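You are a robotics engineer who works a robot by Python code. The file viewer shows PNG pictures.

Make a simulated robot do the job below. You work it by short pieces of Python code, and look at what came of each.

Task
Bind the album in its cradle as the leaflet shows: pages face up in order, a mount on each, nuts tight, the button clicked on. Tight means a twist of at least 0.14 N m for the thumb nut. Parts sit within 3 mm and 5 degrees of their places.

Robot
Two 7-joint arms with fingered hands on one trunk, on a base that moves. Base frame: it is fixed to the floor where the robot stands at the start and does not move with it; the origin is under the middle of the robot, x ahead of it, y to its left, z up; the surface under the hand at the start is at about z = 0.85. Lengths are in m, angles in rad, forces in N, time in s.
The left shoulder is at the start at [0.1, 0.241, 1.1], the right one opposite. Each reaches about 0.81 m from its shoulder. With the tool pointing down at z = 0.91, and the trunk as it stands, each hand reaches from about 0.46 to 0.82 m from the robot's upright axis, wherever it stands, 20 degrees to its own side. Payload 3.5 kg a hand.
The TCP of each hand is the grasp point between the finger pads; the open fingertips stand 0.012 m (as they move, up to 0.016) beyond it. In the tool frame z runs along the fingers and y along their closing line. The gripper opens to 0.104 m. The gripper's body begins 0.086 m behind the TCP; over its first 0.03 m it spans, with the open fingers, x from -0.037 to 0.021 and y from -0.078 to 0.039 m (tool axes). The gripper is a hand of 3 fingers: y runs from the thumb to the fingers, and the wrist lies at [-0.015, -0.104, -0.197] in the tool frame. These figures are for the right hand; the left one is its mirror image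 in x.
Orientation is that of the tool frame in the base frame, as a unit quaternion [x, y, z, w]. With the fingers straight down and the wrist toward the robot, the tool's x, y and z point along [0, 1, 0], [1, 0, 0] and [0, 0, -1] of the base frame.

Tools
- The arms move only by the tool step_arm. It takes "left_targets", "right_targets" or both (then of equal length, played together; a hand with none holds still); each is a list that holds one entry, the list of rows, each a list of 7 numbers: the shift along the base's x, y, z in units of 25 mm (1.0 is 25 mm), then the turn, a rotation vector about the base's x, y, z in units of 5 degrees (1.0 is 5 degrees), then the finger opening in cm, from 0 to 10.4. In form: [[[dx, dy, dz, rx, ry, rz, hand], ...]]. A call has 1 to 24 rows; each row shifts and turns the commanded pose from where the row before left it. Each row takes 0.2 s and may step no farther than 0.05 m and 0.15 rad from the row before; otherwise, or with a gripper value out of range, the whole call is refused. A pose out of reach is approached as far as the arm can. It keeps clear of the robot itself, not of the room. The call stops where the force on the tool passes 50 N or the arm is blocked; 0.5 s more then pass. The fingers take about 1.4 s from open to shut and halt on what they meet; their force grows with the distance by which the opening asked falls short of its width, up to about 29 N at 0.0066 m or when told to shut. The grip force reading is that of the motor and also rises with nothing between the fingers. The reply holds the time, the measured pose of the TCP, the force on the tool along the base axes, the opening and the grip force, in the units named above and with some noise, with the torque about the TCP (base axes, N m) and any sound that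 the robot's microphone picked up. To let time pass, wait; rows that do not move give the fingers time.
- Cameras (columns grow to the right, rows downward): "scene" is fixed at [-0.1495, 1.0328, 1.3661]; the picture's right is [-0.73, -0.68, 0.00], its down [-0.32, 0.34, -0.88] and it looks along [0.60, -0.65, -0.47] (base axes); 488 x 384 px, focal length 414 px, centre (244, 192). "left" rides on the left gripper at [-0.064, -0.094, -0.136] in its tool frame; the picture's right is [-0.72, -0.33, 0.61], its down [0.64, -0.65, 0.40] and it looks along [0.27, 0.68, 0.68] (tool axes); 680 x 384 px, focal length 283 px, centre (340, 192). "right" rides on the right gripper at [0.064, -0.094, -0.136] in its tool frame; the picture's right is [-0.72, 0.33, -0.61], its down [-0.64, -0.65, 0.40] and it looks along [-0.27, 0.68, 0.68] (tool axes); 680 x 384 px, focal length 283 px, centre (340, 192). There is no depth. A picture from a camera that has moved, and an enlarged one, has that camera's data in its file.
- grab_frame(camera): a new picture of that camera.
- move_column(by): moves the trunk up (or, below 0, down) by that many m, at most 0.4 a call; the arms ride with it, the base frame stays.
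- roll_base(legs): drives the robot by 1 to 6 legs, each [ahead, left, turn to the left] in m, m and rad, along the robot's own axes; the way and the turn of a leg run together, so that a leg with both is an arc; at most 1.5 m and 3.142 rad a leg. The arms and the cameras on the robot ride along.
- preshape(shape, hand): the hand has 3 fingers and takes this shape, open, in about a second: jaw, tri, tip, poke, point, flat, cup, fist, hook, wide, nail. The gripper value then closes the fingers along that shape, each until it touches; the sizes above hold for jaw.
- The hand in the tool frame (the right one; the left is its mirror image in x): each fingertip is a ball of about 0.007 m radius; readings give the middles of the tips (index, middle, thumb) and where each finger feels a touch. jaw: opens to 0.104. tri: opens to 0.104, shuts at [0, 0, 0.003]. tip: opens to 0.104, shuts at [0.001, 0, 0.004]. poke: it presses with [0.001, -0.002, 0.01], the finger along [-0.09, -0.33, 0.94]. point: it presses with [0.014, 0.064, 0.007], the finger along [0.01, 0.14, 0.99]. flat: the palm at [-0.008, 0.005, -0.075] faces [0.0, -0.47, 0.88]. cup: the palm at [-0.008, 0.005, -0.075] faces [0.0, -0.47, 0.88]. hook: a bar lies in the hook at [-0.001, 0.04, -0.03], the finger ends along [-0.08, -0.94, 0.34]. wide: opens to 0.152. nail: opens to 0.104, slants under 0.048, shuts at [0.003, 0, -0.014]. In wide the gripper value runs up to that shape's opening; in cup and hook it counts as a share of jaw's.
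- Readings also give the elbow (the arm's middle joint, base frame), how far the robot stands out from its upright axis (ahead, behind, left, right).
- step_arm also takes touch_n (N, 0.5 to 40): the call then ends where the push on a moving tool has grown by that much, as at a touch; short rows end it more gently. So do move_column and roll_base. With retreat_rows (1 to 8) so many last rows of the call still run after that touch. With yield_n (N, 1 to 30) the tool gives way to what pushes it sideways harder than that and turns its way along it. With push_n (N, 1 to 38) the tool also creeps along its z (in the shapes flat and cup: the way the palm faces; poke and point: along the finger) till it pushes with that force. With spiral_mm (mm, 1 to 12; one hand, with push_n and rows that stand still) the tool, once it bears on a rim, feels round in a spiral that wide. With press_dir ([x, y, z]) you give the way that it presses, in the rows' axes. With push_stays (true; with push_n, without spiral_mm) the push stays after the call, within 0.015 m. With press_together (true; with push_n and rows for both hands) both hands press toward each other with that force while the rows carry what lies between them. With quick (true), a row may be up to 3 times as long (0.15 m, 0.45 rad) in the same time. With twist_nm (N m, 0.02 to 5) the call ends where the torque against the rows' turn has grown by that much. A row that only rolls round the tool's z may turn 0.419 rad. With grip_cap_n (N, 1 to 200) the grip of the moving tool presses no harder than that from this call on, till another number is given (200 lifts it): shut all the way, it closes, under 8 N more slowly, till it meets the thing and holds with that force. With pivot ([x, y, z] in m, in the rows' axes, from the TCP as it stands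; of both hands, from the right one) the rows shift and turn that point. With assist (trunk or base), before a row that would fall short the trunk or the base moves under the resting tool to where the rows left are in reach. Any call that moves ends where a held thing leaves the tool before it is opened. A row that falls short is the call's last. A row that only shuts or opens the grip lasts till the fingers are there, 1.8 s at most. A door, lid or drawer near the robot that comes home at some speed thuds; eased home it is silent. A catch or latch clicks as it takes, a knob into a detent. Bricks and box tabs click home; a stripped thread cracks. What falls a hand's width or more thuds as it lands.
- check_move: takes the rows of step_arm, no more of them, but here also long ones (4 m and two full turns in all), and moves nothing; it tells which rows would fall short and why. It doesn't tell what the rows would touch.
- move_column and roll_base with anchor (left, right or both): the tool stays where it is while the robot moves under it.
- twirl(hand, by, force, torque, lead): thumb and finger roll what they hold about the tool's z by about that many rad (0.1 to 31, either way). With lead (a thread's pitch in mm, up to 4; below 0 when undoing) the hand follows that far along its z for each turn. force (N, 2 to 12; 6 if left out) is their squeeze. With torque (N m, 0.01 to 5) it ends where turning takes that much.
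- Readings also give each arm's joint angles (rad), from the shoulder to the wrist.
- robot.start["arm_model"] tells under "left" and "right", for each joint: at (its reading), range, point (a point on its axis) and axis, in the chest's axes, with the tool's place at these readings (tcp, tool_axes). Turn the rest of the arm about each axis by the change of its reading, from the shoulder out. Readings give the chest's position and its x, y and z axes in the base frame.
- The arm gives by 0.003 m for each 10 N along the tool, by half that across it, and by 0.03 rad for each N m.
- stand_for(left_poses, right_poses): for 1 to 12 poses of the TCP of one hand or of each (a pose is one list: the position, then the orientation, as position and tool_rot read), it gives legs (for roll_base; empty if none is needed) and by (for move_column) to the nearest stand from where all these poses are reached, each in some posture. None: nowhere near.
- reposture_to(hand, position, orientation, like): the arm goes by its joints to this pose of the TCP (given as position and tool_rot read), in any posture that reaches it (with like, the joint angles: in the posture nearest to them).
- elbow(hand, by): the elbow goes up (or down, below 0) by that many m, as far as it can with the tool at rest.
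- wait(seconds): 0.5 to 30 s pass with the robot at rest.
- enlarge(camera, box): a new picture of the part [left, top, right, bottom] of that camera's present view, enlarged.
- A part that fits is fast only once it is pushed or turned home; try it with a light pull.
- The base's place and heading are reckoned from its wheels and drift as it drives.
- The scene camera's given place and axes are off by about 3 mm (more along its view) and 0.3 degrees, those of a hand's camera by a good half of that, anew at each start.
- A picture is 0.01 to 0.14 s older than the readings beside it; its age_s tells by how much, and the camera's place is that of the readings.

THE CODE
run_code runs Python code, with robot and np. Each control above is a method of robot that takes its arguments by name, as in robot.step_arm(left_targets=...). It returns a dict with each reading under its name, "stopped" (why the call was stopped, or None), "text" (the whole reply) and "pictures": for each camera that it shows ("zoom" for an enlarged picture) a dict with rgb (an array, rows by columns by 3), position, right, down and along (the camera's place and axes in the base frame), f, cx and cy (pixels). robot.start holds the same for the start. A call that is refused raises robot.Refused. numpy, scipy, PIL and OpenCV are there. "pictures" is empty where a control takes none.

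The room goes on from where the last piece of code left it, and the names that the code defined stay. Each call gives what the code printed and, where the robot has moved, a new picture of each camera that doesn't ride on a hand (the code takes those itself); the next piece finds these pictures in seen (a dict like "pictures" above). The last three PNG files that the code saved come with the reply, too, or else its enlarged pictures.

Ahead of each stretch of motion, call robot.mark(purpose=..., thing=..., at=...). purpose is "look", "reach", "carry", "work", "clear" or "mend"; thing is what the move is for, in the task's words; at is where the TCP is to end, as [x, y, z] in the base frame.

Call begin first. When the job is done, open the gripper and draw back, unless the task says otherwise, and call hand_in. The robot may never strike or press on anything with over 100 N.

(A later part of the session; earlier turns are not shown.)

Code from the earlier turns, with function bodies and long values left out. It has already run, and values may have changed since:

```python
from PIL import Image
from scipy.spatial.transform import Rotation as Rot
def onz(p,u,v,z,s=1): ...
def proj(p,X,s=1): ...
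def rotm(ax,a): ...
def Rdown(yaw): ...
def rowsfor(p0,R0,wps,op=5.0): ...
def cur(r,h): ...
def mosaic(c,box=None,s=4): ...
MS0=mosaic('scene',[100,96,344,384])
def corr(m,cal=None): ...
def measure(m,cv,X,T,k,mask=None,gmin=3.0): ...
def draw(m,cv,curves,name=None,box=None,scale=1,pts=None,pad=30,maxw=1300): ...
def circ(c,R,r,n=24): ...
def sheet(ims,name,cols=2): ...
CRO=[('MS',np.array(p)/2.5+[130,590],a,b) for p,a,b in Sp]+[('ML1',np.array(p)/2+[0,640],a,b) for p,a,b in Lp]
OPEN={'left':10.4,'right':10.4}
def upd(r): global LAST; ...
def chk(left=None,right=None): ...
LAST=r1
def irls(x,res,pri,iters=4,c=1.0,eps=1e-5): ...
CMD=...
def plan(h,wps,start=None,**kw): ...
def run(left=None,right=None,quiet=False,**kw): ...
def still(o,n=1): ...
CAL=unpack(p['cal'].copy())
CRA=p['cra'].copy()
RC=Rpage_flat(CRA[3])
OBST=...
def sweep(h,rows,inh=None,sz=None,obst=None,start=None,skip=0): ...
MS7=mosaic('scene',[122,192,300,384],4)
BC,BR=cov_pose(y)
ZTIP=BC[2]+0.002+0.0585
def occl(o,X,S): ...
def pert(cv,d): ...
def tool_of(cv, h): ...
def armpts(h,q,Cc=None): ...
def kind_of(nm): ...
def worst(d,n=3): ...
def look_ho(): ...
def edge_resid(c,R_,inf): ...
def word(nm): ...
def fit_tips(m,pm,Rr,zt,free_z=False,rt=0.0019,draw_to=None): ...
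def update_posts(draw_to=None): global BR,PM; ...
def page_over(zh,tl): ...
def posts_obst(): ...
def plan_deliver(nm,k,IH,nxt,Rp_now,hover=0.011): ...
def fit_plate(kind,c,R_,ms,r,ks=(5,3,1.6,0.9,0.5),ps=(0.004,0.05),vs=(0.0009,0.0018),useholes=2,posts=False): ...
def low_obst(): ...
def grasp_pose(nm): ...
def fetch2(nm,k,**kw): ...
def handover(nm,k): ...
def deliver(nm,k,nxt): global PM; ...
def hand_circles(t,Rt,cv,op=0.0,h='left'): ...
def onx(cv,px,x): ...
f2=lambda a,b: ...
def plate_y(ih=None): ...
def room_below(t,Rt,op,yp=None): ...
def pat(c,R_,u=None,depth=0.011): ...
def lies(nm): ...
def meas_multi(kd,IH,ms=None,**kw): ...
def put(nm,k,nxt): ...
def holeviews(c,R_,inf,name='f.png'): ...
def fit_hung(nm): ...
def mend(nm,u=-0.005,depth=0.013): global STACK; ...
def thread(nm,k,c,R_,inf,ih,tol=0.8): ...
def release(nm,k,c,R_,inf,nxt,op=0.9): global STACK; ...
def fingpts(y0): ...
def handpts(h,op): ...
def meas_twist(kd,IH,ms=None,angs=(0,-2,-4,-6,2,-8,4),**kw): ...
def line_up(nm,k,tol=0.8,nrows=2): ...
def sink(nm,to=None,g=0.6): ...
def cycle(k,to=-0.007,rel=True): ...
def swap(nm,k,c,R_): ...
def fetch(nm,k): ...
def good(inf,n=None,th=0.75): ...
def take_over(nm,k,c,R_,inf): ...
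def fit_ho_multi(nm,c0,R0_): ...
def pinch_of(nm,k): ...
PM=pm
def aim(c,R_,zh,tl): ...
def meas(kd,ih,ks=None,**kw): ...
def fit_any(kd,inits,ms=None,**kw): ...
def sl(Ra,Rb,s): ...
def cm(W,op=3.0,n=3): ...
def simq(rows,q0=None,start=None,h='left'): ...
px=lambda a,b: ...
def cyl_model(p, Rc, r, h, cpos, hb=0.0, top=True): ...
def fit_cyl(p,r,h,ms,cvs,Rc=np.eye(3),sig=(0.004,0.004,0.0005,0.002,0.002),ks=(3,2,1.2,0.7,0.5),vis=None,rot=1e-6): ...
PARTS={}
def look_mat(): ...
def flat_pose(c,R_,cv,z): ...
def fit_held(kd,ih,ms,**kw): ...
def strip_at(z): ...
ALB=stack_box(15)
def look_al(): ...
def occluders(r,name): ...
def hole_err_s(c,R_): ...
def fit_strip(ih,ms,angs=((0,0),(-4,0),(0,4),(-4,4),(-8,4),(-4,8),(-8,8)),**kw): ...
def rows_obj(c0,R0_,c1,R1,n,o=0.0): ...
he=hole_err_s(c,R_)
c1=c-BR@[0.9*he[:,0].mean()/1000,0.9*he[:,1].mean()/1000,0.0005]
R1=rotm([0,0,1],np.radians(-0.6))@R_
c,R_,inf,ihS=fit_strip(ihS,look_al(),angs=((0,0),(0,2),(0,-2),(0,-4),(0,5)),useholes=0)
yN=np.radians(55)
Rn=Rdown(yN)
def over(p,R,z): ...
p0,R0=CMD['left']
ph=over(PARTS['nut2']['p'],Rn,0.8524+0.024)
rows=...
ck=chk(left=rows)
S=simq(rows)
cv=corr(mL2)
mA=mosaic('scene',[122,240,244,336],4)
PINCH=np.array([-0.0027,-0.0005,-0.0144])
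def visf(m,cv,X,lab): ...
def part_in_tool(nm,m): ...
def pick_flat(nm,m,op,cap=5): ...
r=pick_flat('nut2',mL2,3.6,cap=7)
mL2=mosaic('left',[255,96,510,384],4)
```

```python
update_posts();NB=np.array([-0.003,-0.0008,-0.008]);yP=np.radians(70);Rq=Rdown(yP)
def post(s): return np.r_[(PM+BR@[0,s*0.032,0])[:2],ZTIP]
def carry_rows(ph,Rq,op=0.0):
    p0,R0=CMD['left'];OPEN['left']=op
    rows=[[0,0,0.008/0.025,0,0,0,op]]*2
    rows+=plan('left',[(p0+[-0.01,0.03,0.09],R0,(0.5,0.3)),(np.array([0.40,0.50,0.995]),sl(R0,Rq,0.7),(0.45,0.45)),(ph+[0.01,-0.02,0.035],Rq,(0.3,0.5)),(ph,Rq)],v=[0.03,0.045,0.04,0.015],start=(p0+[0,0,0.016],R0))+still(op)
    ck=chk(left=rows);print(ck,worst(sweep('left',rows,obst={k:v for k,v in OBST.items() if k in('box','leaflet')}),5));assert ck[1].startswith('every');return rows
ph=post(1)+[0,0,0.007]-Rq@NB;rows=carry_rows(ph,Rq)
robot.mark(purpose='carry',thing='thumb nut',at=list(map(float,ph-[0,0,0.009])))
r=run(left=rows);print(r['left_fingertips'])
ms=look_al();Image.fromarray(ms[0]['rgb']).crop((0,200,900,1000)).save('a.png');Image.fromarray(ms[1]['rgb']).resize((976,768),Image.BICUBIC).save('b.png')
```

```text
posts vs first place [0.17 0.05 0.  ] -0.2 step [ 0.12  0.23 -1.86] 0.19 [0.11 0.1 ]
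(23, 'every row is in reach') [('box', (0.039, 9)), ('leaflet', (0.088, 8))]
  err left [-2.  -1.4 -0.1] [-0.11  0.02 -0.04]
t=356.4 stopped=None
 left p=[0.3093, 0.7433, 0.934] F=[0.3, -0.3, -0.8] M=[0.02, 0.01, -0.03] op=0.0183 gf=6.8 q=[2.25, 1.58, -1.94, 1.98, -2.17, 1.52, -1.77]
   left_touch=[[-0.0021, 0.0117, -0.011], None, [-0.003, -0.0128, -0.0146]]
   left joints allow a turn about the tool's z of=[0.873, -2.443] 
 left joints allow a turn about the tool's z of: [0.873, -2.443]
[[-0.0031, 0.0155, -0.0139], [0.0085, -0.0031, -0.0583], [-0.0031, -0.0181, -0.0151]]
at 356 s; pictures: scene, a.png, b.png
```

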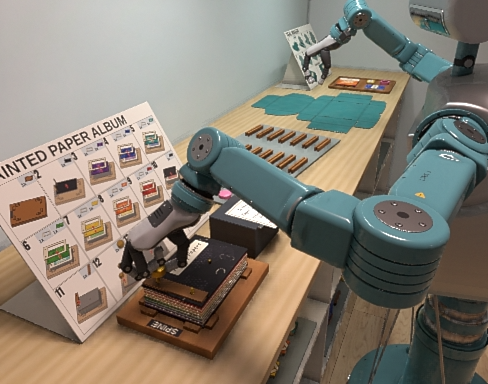

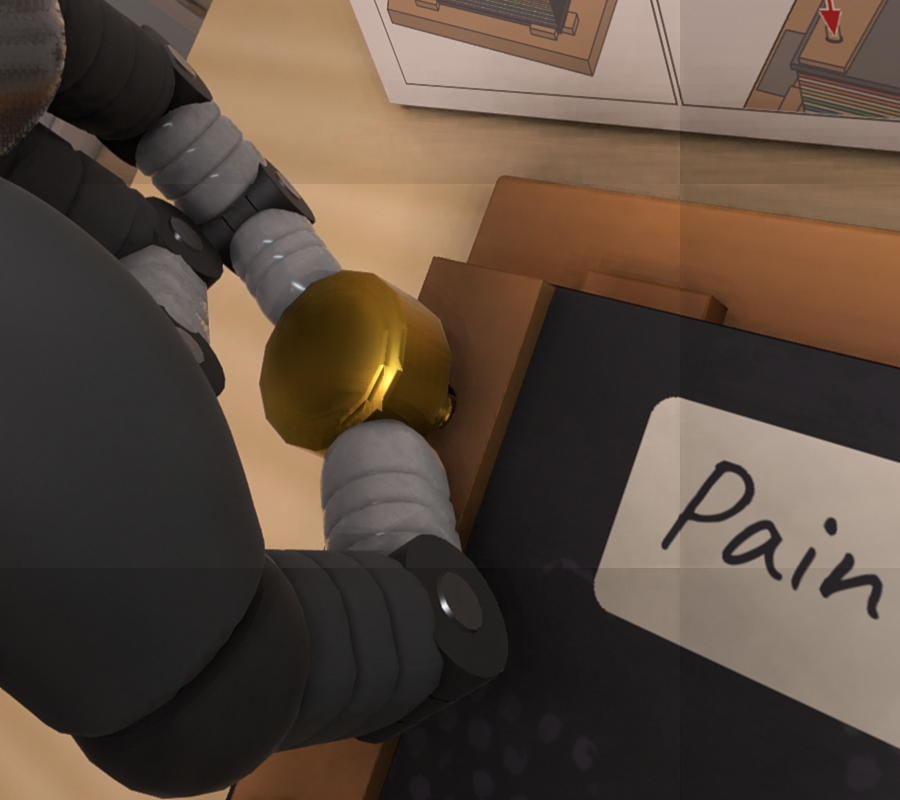

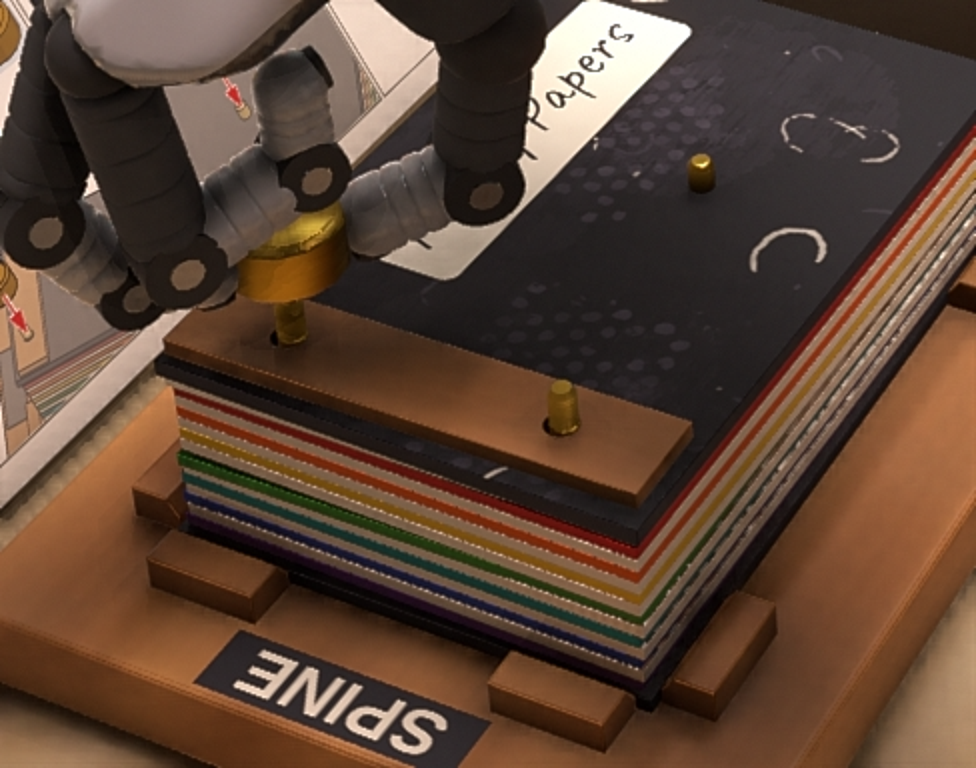

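```python
def fit_round(p,Rc,r,h,ms,ks=(3,2,1.2,0.8,0.6),sig=(0.003,0.12),vis=None,name='t.png',extra=()):
    cv0=[corr(m) for m in ms];nv=len(ms);y=np.zeros(5+6*nv)
    sg=np.r_[[sig[0]]*3,[sig[1]]*2,np.concatenate([[1e-6]*6 if m['name']=='scene' else [0.0009]*3+[0.0018]*3 for m in ms])]
    def un(y):
        Q=Rot.from_rotvec([y[3],y[4],0]).as_matrix();return p+Rc[:,2]*h/2+y[:3]-Q@Rc[:,2]*h/2,Q@Rc,[pert(cv,y[5+6*i:11+6*i]) for i,cv in enumerate(cv0)]
    for k in ks:
        pp,Rr,cvs=un(y);D=[]
        for m,cv in zip(ms,cvs):
            X,T,lab=cyl_model(pp,Rr,r,h,cv['position']);pxmm=cv['f']/((p-cv['position'])@cv['along'])/1000;uv,nr,ok=measure(m,cv,X,T,max(k*pxmm,2.0))
            if vis: ok&=vis(m,cv,X,lab,uv)
            D.append((uv,nr,ok,max(1.0,k*pxmm/3,0.3*pxmm)))
        def res(y):
            pp,Rr,cvs=un(y);return np.concatenate([(((proj(cv,cyl_model(pp,Rr,r,h,cv['position'])[0])-d[0])*d[1]).sum(1)/d[3])[d[2]] for cv,d in zip(cvs,D)])
        y,rr,cov=irls(y,res,lambda y:y/sg,iters=2,eps=1e-7)
    pp,Rr,cvs=un(y);t,Rt=tool_of(cvs[0],'left')
    sheet([draw(m,cv,[circ(pp,Rr,r),circ(pp+Rr[:,2]*h,Rr,r)]+list(extra),pts=d[0][d[2]],scale=6,maxw=700,pad=30) for m,cv,d in zip(ms,cvs,D)],name)
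    return dict(p=pp,R=Rr,t=t,Rt=Rt,n=[int(d[2].sum()) for d in D],inl=round(float(np.mean(np.abs(rr)<1)),2),sd=np.sqrt(np.diag(cov))[:5],cvs=cvs)
def gold(m,cv,X,lab,uv):
    # keep edge points that have the brass colour just inside
    ctr=uv.mean(0);d=ctr-uv;d/=np.linalg.norm(d,axis=1)[:,None];q=np.clip((uv+d*(7 if m['name']=='left' else 3.5)).astype(int),0,[m['rgb'].shape[1]-1,m['rgb'].shape[0]-1]);c_=m['rgb'][q[:,1],q[:,0]].astype(float)
    return c_[:,2]<0.33*c_[:,0]
def show_round(f_,tgt):
    n=f_['R'][:,2];print(f_['n'],f_['inl'],'off target (u,w,z)',np.round(np.r_[(BR.T@(f_['p']-tgt))[:2],f_['p'][2]-tgt[2]]*1000,1),'axis in tool',np.round(np.degrees(np.arcsin((f_['Rt'].T@n)[:2])),1),'axis (u,w)',np.round(np.degrees(np.arcsin((BR.T@n)[:2])),1),'in tool',np.round(f_['Rt'].T@(f_['p']-f_['t'])*1000,1),'tool-cmd',np.round((f_['t']-CMD['left'][0])*1000,1),'sd',np.round(f_['sd']*1000,1))
p_,Rt_=cur(LAST,'left');tipc=[circ(post(1),np.eye(3),0.002),circ(post(1)-[0,0,0.0102],np.eye(3),0.003)]
for a in(0,-0.15):
    f_=fit_round(p_+Rt_@NB,rotm(Rt_[:,0],a),0.0127,0.0104,ms,vis=gold,extra=tipc);show_round(f_,post(1))
```

```text
[33, 21] 0.93 off target (u,w,z) [1.8 0.7 7.3] axis in tool [-1.4  0.7] axis (u,w) [0.3 1.5] in tool [-4.6 -1.  -8.7] tool-cmd [-0.2 -0.8 -0.4] sd [ 0.6  0.4  0.6 22.5 26.7]
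[32, 21] 0.92 off target (u,w,z) [1.6 0.7 7.2] axis in tool [-2.2 -0.2] axis (u,w) [1.5 1.6] in tool [-4.4 -0.8 -8.5] tool-cmd [-0.1 -0.8 -0.3] sd [ 0.6  0.4  0.6 23.9 27.9]
at 356 s; pictures: t.png
```

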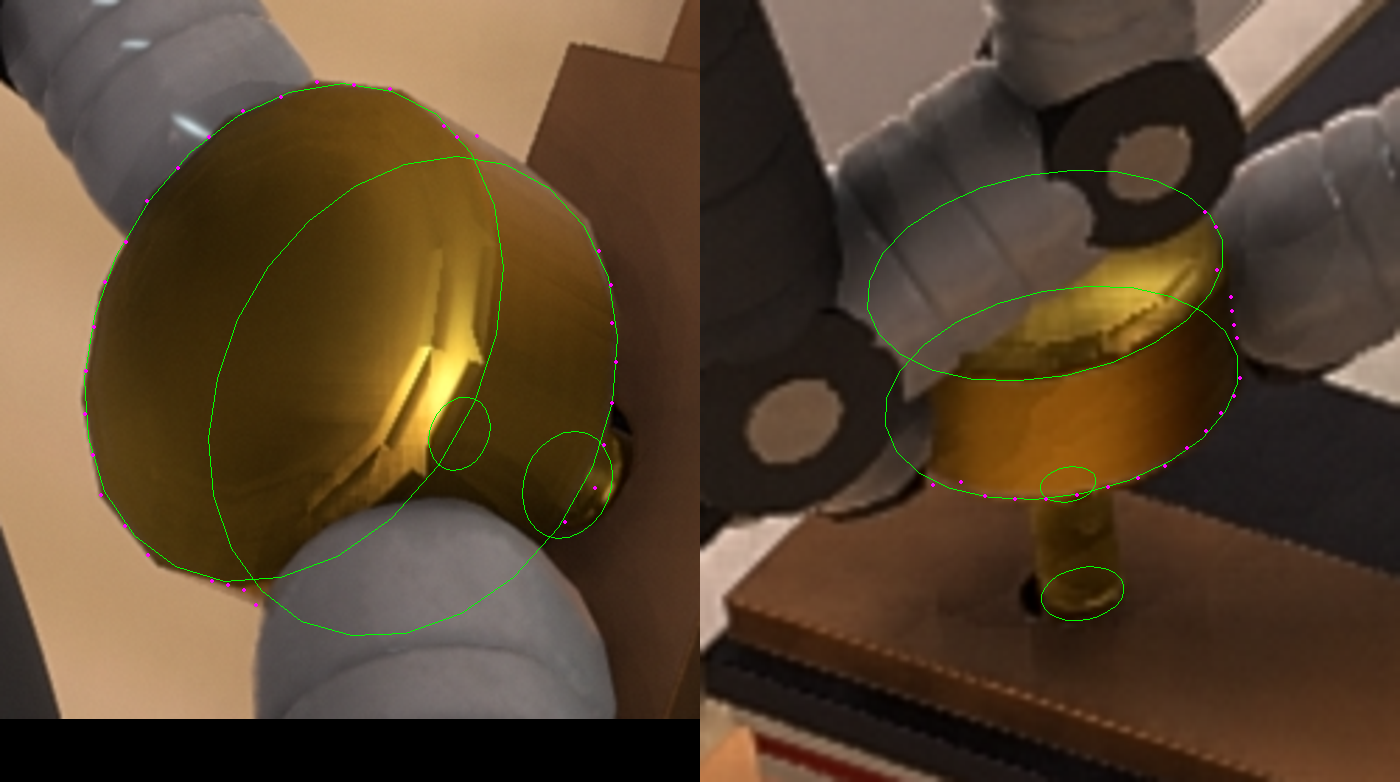

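```python
NBm=f_['Rt'].T@(f_['p']-f_['t']);e=(f_['p']-post(1))*[1,1,0]
rows=[list(-0.9*e/0.025-[0,0,0.003/0.025])+[0,0,0,0.0]]+still(0.0)+[[0,0,-0.002/0.025,0,0,0,0.0]]*6
r=run(left=rows,touch_n=2.5);print(r['left_fingertips'])
ms=look_al();p_,Rt_=cur(LAST,'left')
f_=fit_round(p_+Rt_@NBm,np.eye(3),0.0127,0.0104,ms,vis=gold,extra=tipc);show_round(f_,post(1))
```

```text
(cmd reset) left [-0.0566 -1.7248  3.715 ] [-0.     -0.     -0.0359]
t=358.5 stopped=stopped in row 8 (left hand): the force on the tool changed by as much as was asked; the commanded pose now lies on the row's line, as far along as the tool got
 left p=[0.3102, 0.7441, 0.9228] F=[-1.5, -0.5, 0.3] M=[0.01, -0.01, 0.04] op=0.0184 gf=6.6 q=[2.22, 1.58, -1.96, 1.99, -2.19, 1.49, -1.75]
   left_touch=[[-0.0024, 0.011, -0.0122], None, [-0.0018, -0.0134, -0.0141]]
   left joints allow a turn about the tool's z of=[0.873, -2.618] 
 left joints allow a turn about the tool's z of: [0.873, -2.618]
stopped in row 8 (left hand): the force on the tool changed by as much as was asked; the commanded pose now lies on the row's line, as far along as the tool got
[[-0.0031, 0.0155, -0.0139], [0.0085, -0.0031, -0.0583], [-0.0031, -0.0187, -0.0138]]
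[34, 22] 0.93 off target (u,w,z) [-0.5  0.5 -5.1] axis in tool [-1.2 -1.2] axis (u,w) [1.6 0.2] in tool [-4.3 -0.3 -7.9] tool-cmd [ 0.1  1.1 -0.8] sd [ 0.6  0.4  0.6 23.5 26. ]
at 358 s; pictures: scene, t.png
```

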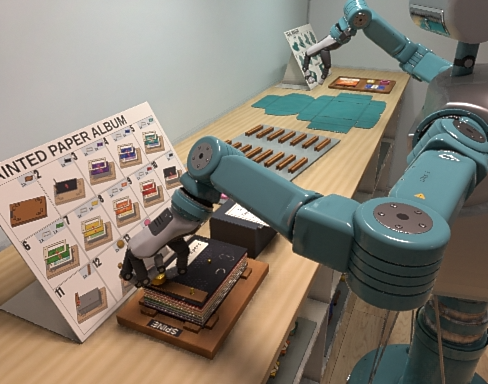

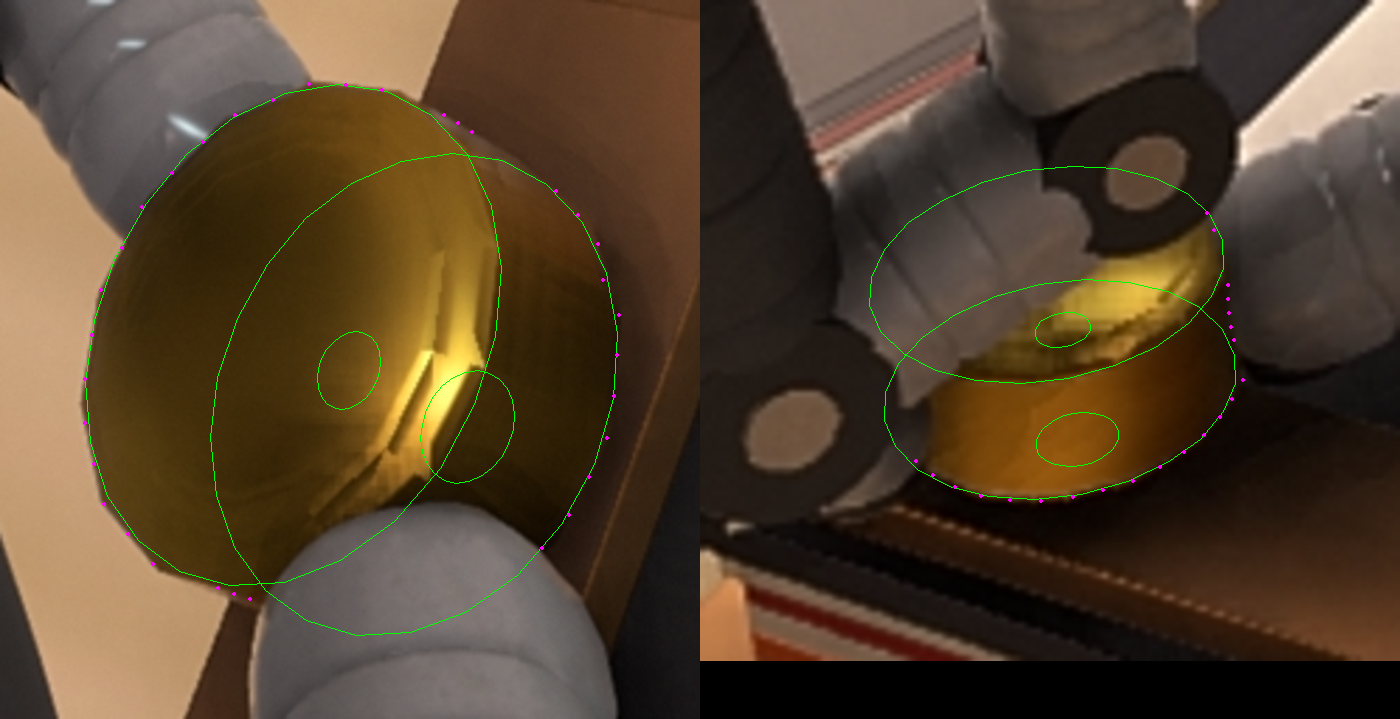

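```python
robot.mark(purpose='work',thing='thumb nut',at=list(map(float,CMD['left'][0]-[0,0,0.003])))
def tw(**kw):
    r=upd(robot.twirl(hand='left',**kw));CMD['left']=(cur(r,'left')[0],CMD['left'][1]);OPEN['left']=r['left_opening']*100
    print('\n'.join(l for l in r['text'].split('\n') if not l.startswith(('right','chest','trunk','robot x','stands')))); return r
r=tw(by=6.3,force=6,torque=0.1,lead=0.8)
ms=look_al();z0=f_['p'].copy()
f_=fit_round(z0-[0,0,0.001],np.eye(3),0.0127,0.0104,ms,vis=gold,extra=tipc,sig=(0.003,0.04));show_round(f_,post(1))
```

```text
time: 384.8
left_position: [0.3105, 0.7444, 0.9227]
left_tool_rot: [0.174, 0.985, 0.0, 0.0]
left_contact_force: [-0.5, -0.4, -0.5]
left_moment: [0.02, 0.01, -0.01]
left_opening: 0.0261
left_finger_force: 0.1
left_shape: nail
left_fingertips: [[-0.0033, 0.0196, -0.0141], [0.01, -0.0036, -0.0511], [-0.0017, -0.0208, -0.015]]
left_joint angles: [2.22, 1.581, -1.957, 1.981, -2.192, 1.489, -1.752]
left_elbow: [-0.0169, 0.6669, 1.106]
fingers rolled: 6.248
strokes: 13
[38, 26] 0.91 off target (u,w,z) [-0.1  0.7 -6.4] axis in tool [-0.2 -0. ] axis (u,w) [0.1 0.2] in tool [-4.4 -1.6 -7.8] tool-cmd [ 0.4  1.8 -1.8] sd [ 0.6  0.4  0.6 18.9 20.9]
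at 385 s; pictures: scene, t.png
```

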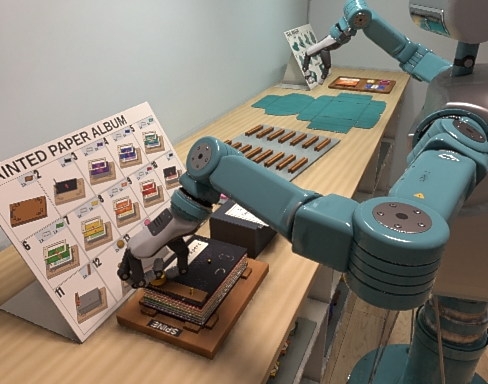

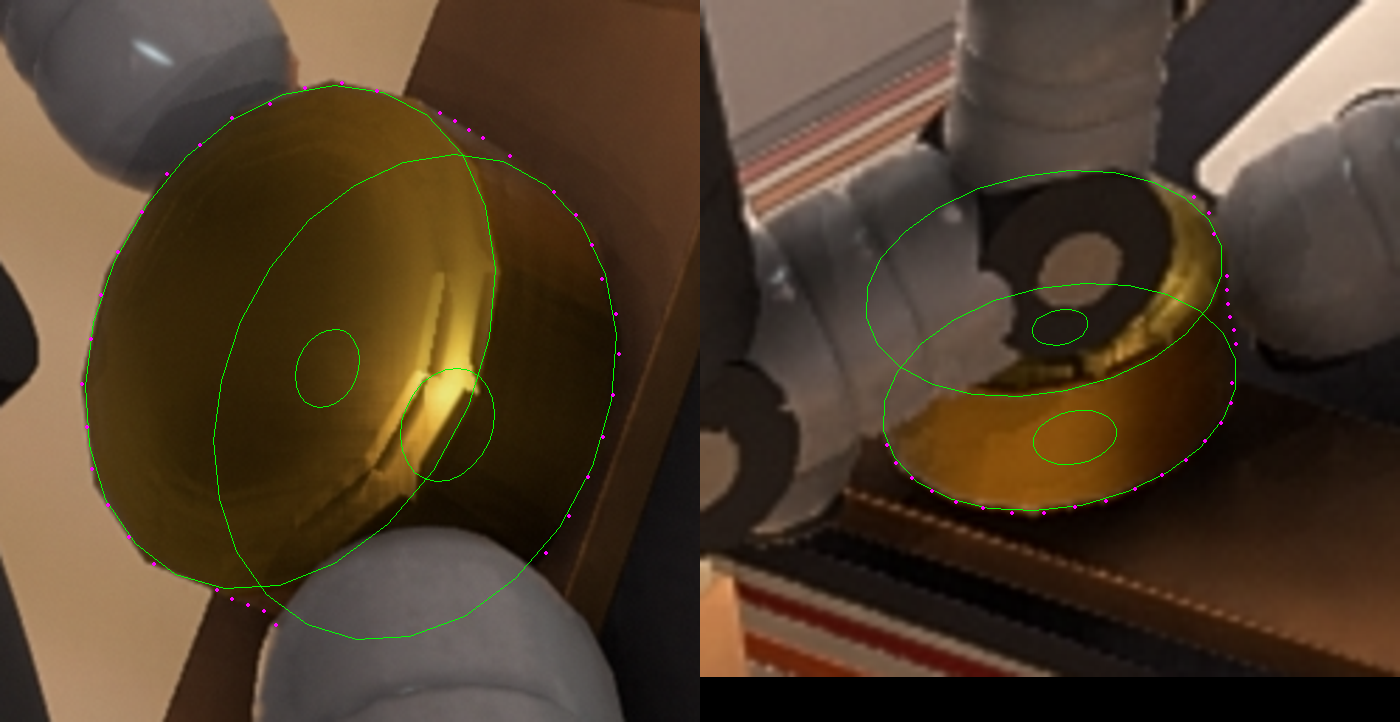

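```python
r=tw(by=20,force=6,torque=0.08,lead=0.6)
ms=look_al();z0=f_['p'].copy()
f_=fit_round(z0-[0,0,0.0025],np.eye(3),0.0127,0.0104,ms,vis=gold,extra=tipc,sig=(0.003,0.04));show_round(f_,post(1))
```

```text
time: 500.4
left_position: [0.3168, 0.7461, 0.9143]
left_tool_rot: [-0.498, 0.867, 0.017, -0.001]
left_contact_force: [1.9, -1.1, 7.7]
left_mean force: [3.09, -0.48, 6.2]
left_moment: [-0.03, 0.15, 0.02]
left_opening: 0.0953
left_finger_force: 0.0
left_shape: nail
left_fingertips: [[0.0006, 0.0541, 0.0038], [0.0083, -0.0045, -0.0473], [0.0002, -0.0587, 0.0017]]
left_touch: [-, [0.0099, 0.0029, -0.024], -]
left_joint angles: [2.327, 0.993, -2.395, 1.388, -1.573, 1.855, -0.545]
left_elbow: [0.1326, 0.6424, 1.1785]
fingers rolled: 13.893
strokes: 25
stopped: the twist at the wrist rose to the torque asked for
[1, 0] 1.0 off target (u,w,z) [-0.7  0.6 -8.7] axis in tool [-1.   1.7] axis (u,w) [0. 0.] in tool [  4.4   0.1 -11.5] tool-cmd [-0.5  1.7  0.7] sd [ 2.7  1.8  2.9 40.  40. ]
at 502 s; pictures: scene, t.png
```

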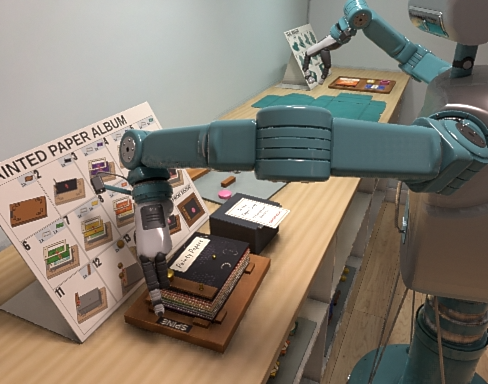

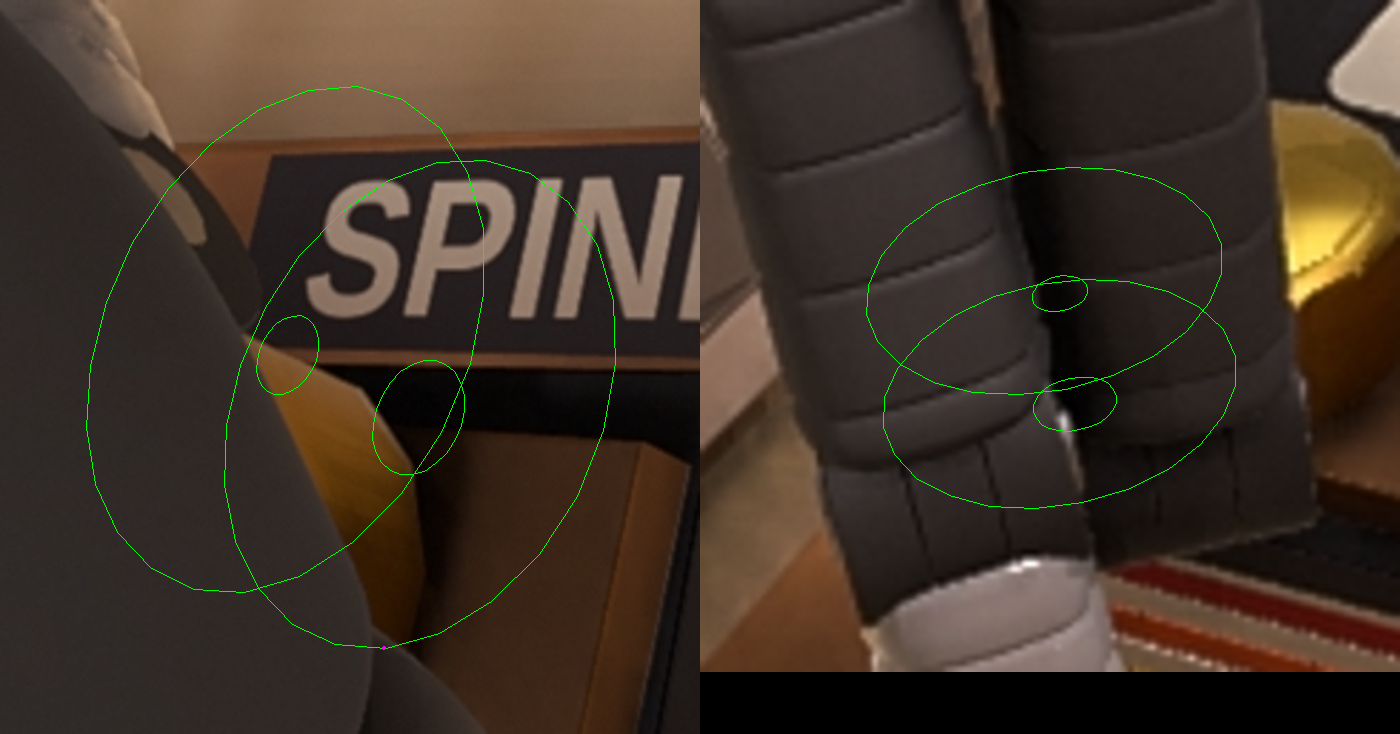

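```python
from PIL import Image
import inspect
r=robot.grab_frame(camera='scene')
print(r.keys())
print(r['text'][:1500])
ps=r['pictures']['scene']
z=robot.enlarge(camera='scene',box=[100,230,300,384])
Image.fromarray(z['pictures']['zoom']['rgb']).save('a_scene.png')
l=robot.grab_frame(camera='left')
Image.fromarray(l['pictures']['left']['rgb']).resize((1360,768),Image.LANCZOS).save('a_left.png')
Image.fromarray(ps['rgb']).resize((976,768),Image.LANCZOS).save('a_full.png')
```

```text
dict_keys(['stopped', 'text', 'taken', 'pictures'])
taken
at 504 s; pictures: a_scene.png, a_left.png, a_full.png
```

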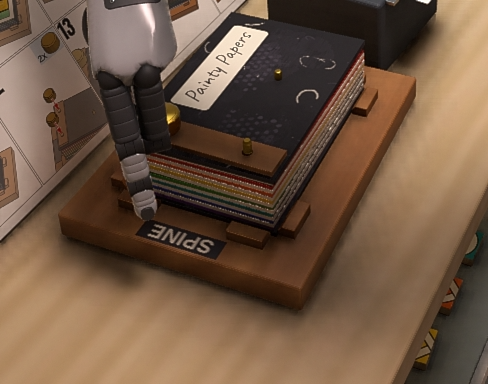

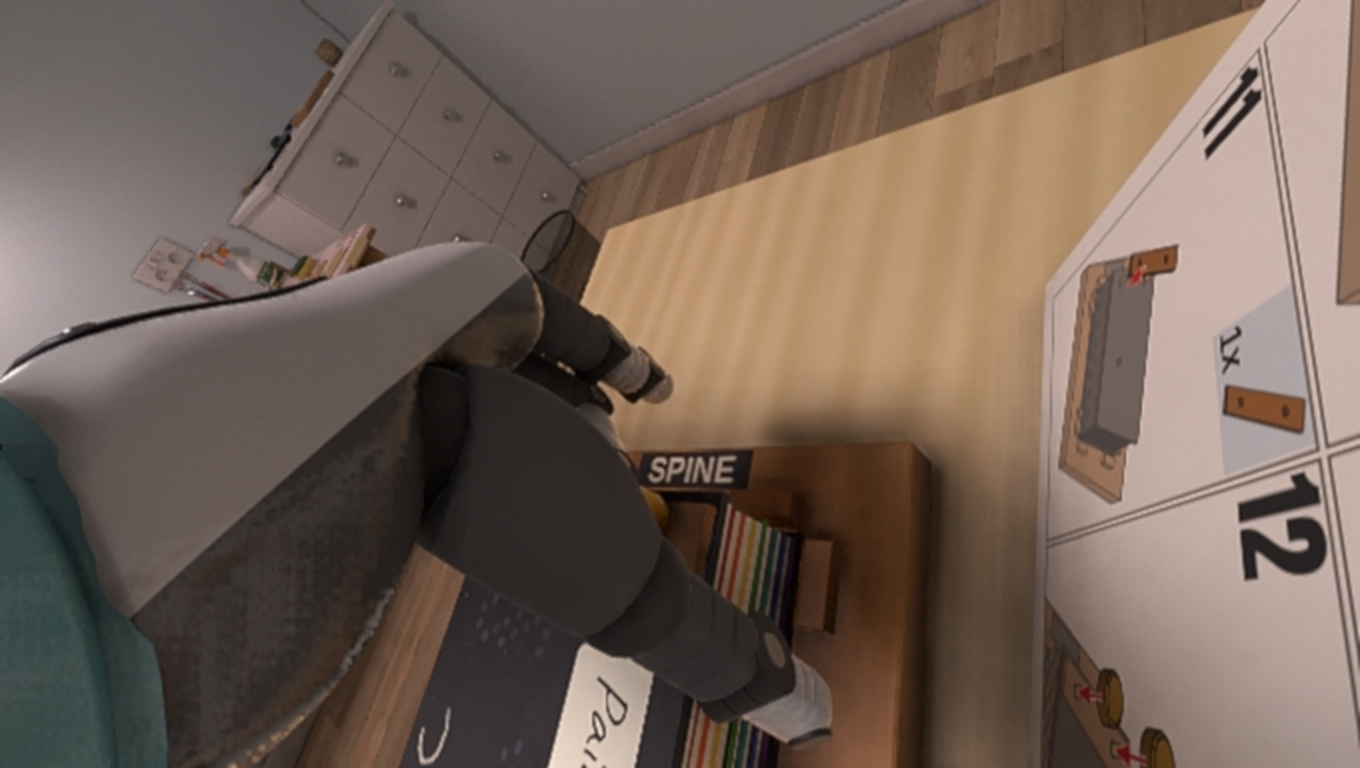

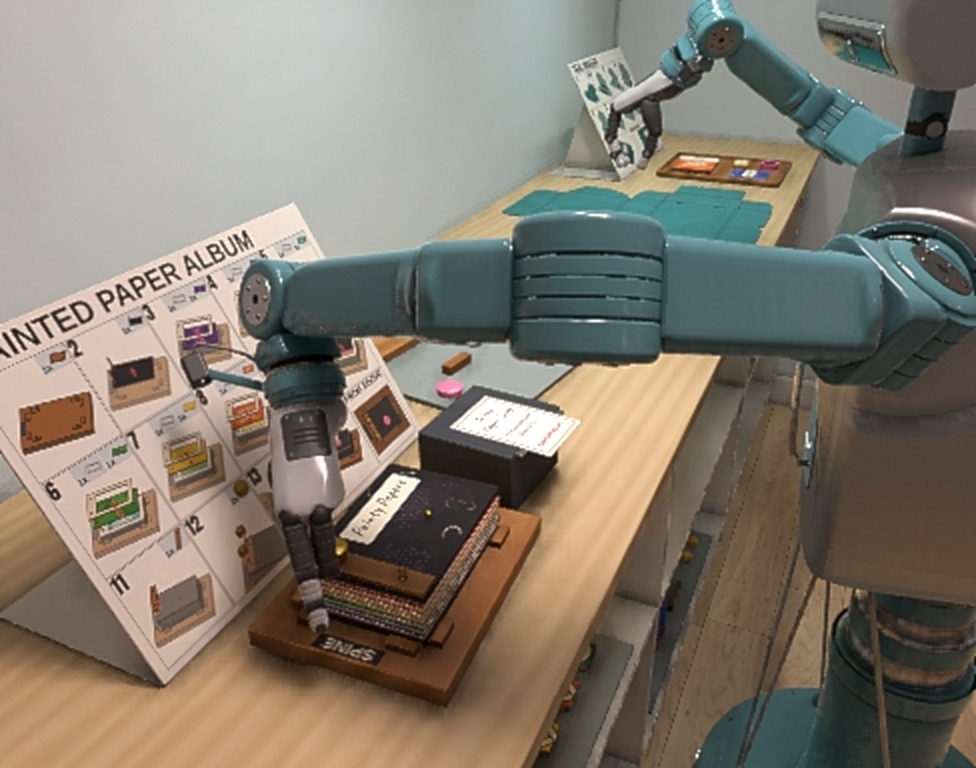

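```python
print('CRA',CRA); print('CRO',CRO); print('RC',RC); print('BR',BR,'BC',BC,'PM',PM); print(OBST['cradle']); print(ALB)
print(CAL)
print(OBST.keys())
m=mosaic('scene',[122,192,300,384],4)
print(type(m), m.keys() if isinstance(m,dict) else len(m))
for k,v in m.items():
    print(k, getattr(v,'shape',v))
print(type(MS0), [ (k,getattr(v,'shape',v)) for k,v in MS0.items()])
print(type(MS7), [ (k,getattr(v,'shape',v)) for k,v in MS7.items()])
import dis
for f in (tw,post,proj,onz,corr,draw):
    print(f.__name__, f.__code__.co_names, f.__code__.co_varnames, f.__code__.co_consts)
```

```text
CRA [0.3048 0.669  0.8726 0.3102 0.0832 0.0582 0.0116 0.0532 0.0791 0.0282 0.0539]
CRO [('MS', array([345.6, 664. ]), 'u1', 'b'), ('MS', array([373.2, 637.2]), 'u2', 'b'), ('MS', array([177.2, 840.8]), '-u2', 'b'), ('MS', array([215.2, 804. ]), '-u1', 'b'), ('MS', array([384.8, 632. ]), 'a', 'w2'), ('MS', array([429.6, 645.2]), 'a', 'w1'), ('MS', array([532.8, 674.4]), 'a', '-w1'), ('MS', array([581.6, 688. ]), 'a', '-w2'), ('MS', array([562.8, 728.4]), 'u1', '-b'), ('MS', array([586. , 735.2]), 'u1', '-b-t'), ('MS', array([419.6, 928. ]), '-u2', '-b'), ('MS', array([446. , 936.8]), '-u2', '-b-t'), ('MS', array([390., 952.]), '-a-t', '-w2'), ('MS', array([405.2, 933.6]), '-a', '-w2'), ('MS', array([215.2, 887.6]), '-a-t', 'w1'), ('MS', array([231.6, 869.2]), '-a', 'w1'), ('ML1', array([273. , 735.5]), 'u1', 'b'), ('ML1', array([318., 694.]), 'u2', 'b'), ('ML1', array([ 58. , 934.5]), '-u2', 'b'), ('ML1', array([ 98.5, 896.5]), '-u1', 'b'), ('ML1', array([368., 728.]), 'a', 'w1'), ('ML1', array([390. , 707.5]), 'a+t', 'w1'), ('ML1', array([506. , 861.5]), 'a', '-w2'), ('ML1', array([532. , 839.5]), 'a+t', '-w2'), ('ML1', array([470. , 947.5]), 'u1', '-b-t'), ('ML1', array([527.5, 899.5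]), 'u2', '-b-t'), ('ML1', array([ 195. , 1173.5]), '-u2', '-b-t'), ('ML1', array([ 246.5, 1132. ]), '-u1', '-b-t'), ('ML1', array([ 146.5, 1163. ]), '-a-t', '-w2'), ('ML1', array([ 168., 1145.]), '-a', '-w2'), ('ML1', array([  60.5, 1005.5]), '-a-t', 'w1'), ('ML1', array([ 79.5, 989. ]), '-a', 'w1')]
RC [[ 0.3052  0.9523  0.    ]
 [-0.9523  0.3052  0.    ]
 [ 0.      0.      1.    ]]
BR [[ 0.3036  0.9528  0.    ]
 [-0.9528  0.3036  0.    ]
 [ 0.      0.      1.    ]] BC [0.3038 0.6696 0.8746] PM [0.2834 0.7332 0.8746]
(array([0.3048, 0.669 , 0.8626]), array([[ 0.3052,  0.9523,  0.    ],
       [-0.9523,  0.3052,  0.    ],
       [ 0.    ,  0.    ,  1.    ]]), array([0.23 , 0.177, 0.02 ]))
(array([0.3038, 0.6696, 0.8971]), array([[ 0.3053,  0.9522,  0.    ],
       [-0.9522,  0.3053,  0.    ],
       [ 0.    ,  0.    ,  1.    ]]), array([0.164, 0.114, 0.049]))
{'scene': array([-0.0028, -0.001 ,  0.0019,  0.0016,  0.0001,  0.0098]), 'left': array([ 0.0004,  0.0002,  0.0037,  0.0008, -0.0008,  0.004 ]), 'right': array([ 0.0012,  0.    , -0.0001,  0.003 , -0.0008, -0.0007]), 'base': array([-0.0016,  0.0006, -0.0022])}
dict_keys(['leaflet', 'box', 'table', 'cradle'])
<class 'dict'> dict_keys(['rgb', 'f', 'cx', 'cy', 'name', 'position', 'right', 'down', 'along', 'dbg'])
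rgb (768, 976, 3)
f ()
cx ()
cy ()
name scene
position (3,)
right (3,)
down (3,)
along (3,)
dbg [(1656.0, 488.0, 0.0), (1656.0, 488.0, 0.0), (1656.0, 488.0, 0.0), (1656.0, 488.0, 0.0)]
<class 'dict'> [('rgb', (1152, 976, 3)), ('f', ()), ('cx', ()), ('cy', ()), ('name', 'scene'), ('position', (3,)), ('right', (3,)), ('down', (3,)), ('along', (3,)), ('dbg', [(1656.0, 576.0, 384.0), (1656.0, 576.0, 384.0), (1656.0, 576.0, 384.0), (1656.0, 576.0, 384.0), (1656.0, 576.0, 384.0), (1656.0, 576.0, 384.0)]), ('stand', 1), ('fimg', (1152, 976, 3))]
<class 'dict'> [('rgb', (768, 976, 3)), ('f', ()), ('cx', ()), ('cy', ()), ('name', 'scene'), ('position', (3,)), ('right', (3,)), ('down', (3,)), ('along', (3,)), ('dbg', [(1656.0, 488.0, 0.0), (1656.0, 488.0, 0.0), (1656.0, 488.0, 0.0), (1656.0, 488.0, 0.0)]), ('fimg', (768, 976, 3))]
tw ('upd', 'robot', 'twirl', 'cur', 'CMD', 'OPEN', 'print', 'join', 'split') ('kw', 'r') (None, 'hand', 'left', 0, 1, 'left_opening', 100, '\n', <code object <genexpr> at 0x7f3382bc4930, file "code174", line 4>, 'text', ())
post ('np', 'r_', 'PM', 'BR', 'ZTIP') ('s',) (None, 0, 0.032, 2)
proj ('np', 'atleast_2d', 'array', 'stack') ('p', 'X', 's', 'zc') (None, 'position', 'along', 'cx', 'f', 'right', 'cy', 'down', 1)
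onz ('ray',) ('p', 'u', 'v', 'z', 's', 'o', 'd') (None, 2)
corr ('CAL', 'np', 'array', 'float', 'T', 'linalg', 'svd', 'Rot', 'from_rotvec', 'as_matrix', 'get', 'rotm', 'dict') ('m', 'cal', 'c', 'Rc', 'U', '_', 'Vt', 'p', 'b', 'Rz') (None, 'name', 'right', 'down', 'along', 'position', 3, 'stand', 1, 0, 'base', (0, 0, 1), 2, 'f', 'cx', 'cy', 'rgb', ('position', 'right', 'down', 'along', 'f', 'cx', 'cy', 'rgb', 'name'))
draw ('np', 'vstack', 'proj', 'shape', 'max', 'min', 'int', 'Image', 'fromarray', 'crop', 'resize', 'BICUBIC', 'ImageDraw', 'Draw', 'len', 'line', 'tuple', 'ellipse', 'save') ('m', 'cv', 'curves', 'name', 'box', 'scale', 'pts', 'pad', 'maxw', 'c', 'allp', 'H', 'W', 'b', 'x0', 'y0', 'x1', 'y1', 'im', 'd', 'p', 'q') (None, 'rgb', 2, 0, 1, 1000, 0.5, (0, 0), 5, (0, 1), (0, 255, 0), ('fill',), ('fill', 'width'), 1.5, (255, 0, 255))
at 507 s; pictures: 2288_zoom.png, 2289_zoom.png, 2290_zoom.png
```

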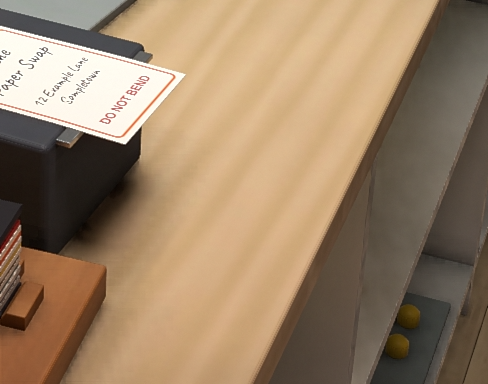

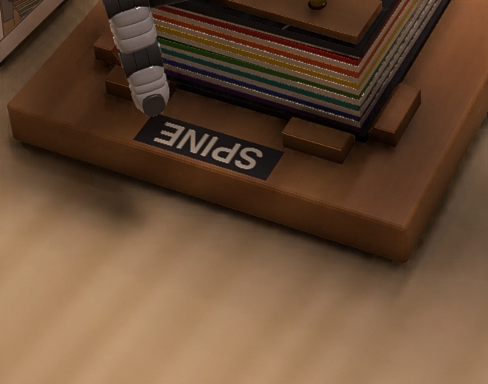

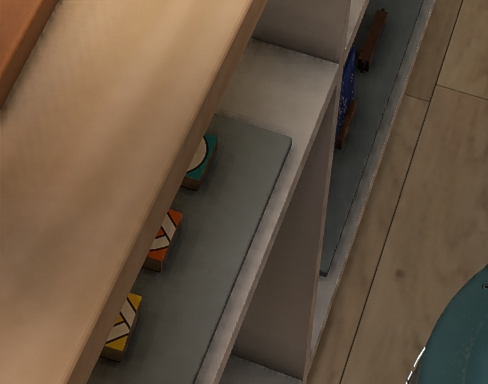

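```python
def crbox(c,yaw,zt=0.8726,zb=0.853,su=0.23,sw=0.177):
    Rr=np.array([[np.sin(yaw),np.cos(yaw),0],[-np.cos(yaw),np.sin(yaw),0],[0,0,1.]])
    P=[np.array([c[0],c[1],zt])+Rr@np.array([a*su/2,b*sw/2,0]) for a,b in ((-1,-1),(1,-1),(1,1),(-1,1),(-1,-1))]
    P=np.array(P); Q=P.copy(); Q[:,2]=zb
    return [P,Q]
MSn=mosaic('scene',[100,192,300,384],4)
cv=corr(MSn)
print(MSn['rgb'].shape,MSn['cx'],MSn['cy'])
draw(MSn,cv,crbox(CRA,CRA[3]),name='b_new.png',scale=1.5)
draw(MS0,corr(MS0),crbox(CRA,CRA[3]),name='b_old0.png',scale=1.5)
draw(MS7,corr(MS7),crbox(CRA,CRA[3]),name='b_old7.png',scale=1.5)
```

```text
(768, 976, 3) 576.0 0.0
at 509 s; pictures: b_new.png, b_old0.png, b_old7.png
```

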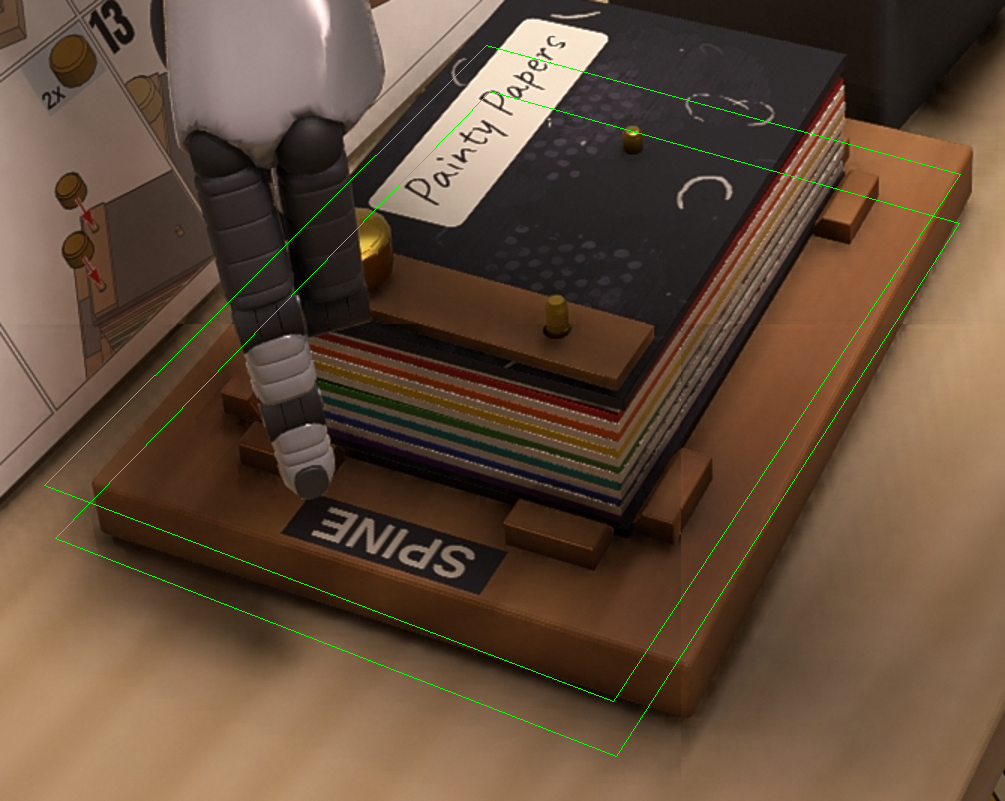

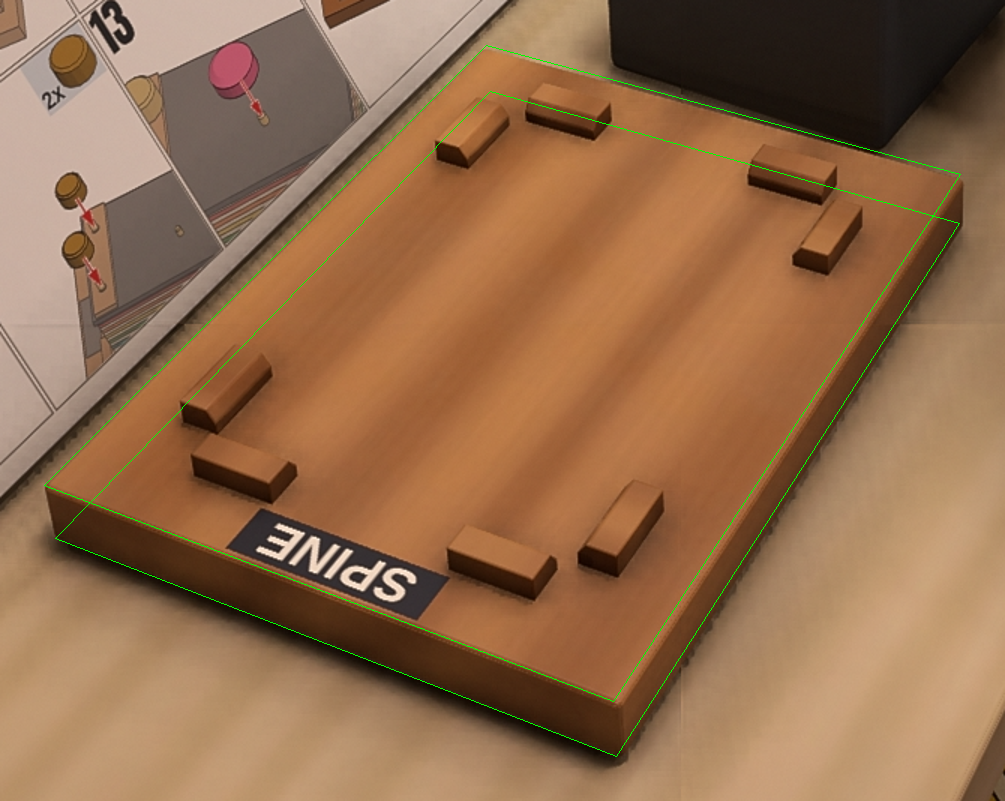

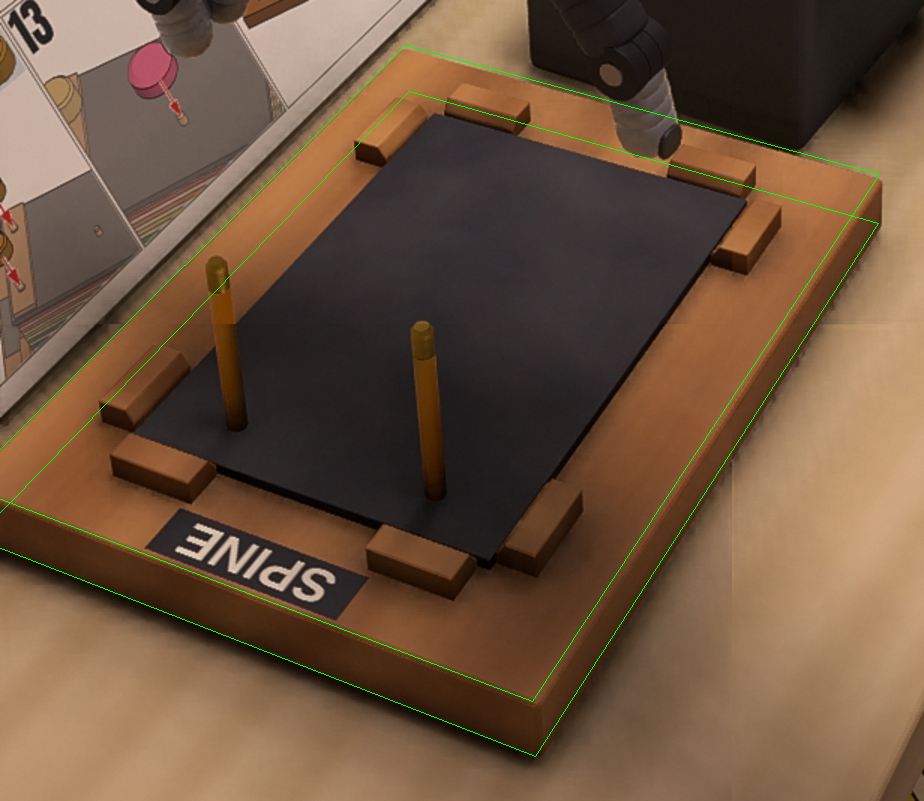

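```python
from scipy.optimize import least_squares
def crop(m,box,scale,name):
    im=Image.fromarray(m['rgb']).crop(box); im=im.resize((int(im.width*scale),int(im.height*scale)),Image.BICUBIC); im.save(name)
cv=corr(MSn)
pp=proj(cv,np.vstack(crbox(CRA,CRA[3])))
print(pp)
x0,y0=pp.min(0)-30
print(x0,y0)
crop(MSn,(150,150,800,768),2,'c1.png')
z=robot.enlarge(camera='scene',box=[145,250,226,314]); Image.fromarray(z['pictures']['zoom']['rgb']).resize((976,768),Image.BICUBIC).save('c2.png')
z=robot.enlarge(camera='left',box=[280,200,420,300]); Image.fromarray(z['pictures']['zoom']['rgb']).resize((1360,768),Image.BICUBIC).save('c3.png')
```

```text
[[443.156  636.0768]
 [674.5244 284.7646]
 [358.6367 198.6772]
 [ 64.1393 492.286 ]
 [443.156  636.0768]
 [445.5657 672.8888]
 [673.7551 317.1507]
 [361.2411 229.5033]
 [ 71.3598 527.4613]
 [445.5657 672.8888]]
34.139343395945446 168.67723225964068
at 512 s; pictures: c1.png, c2.png, c3.png
```

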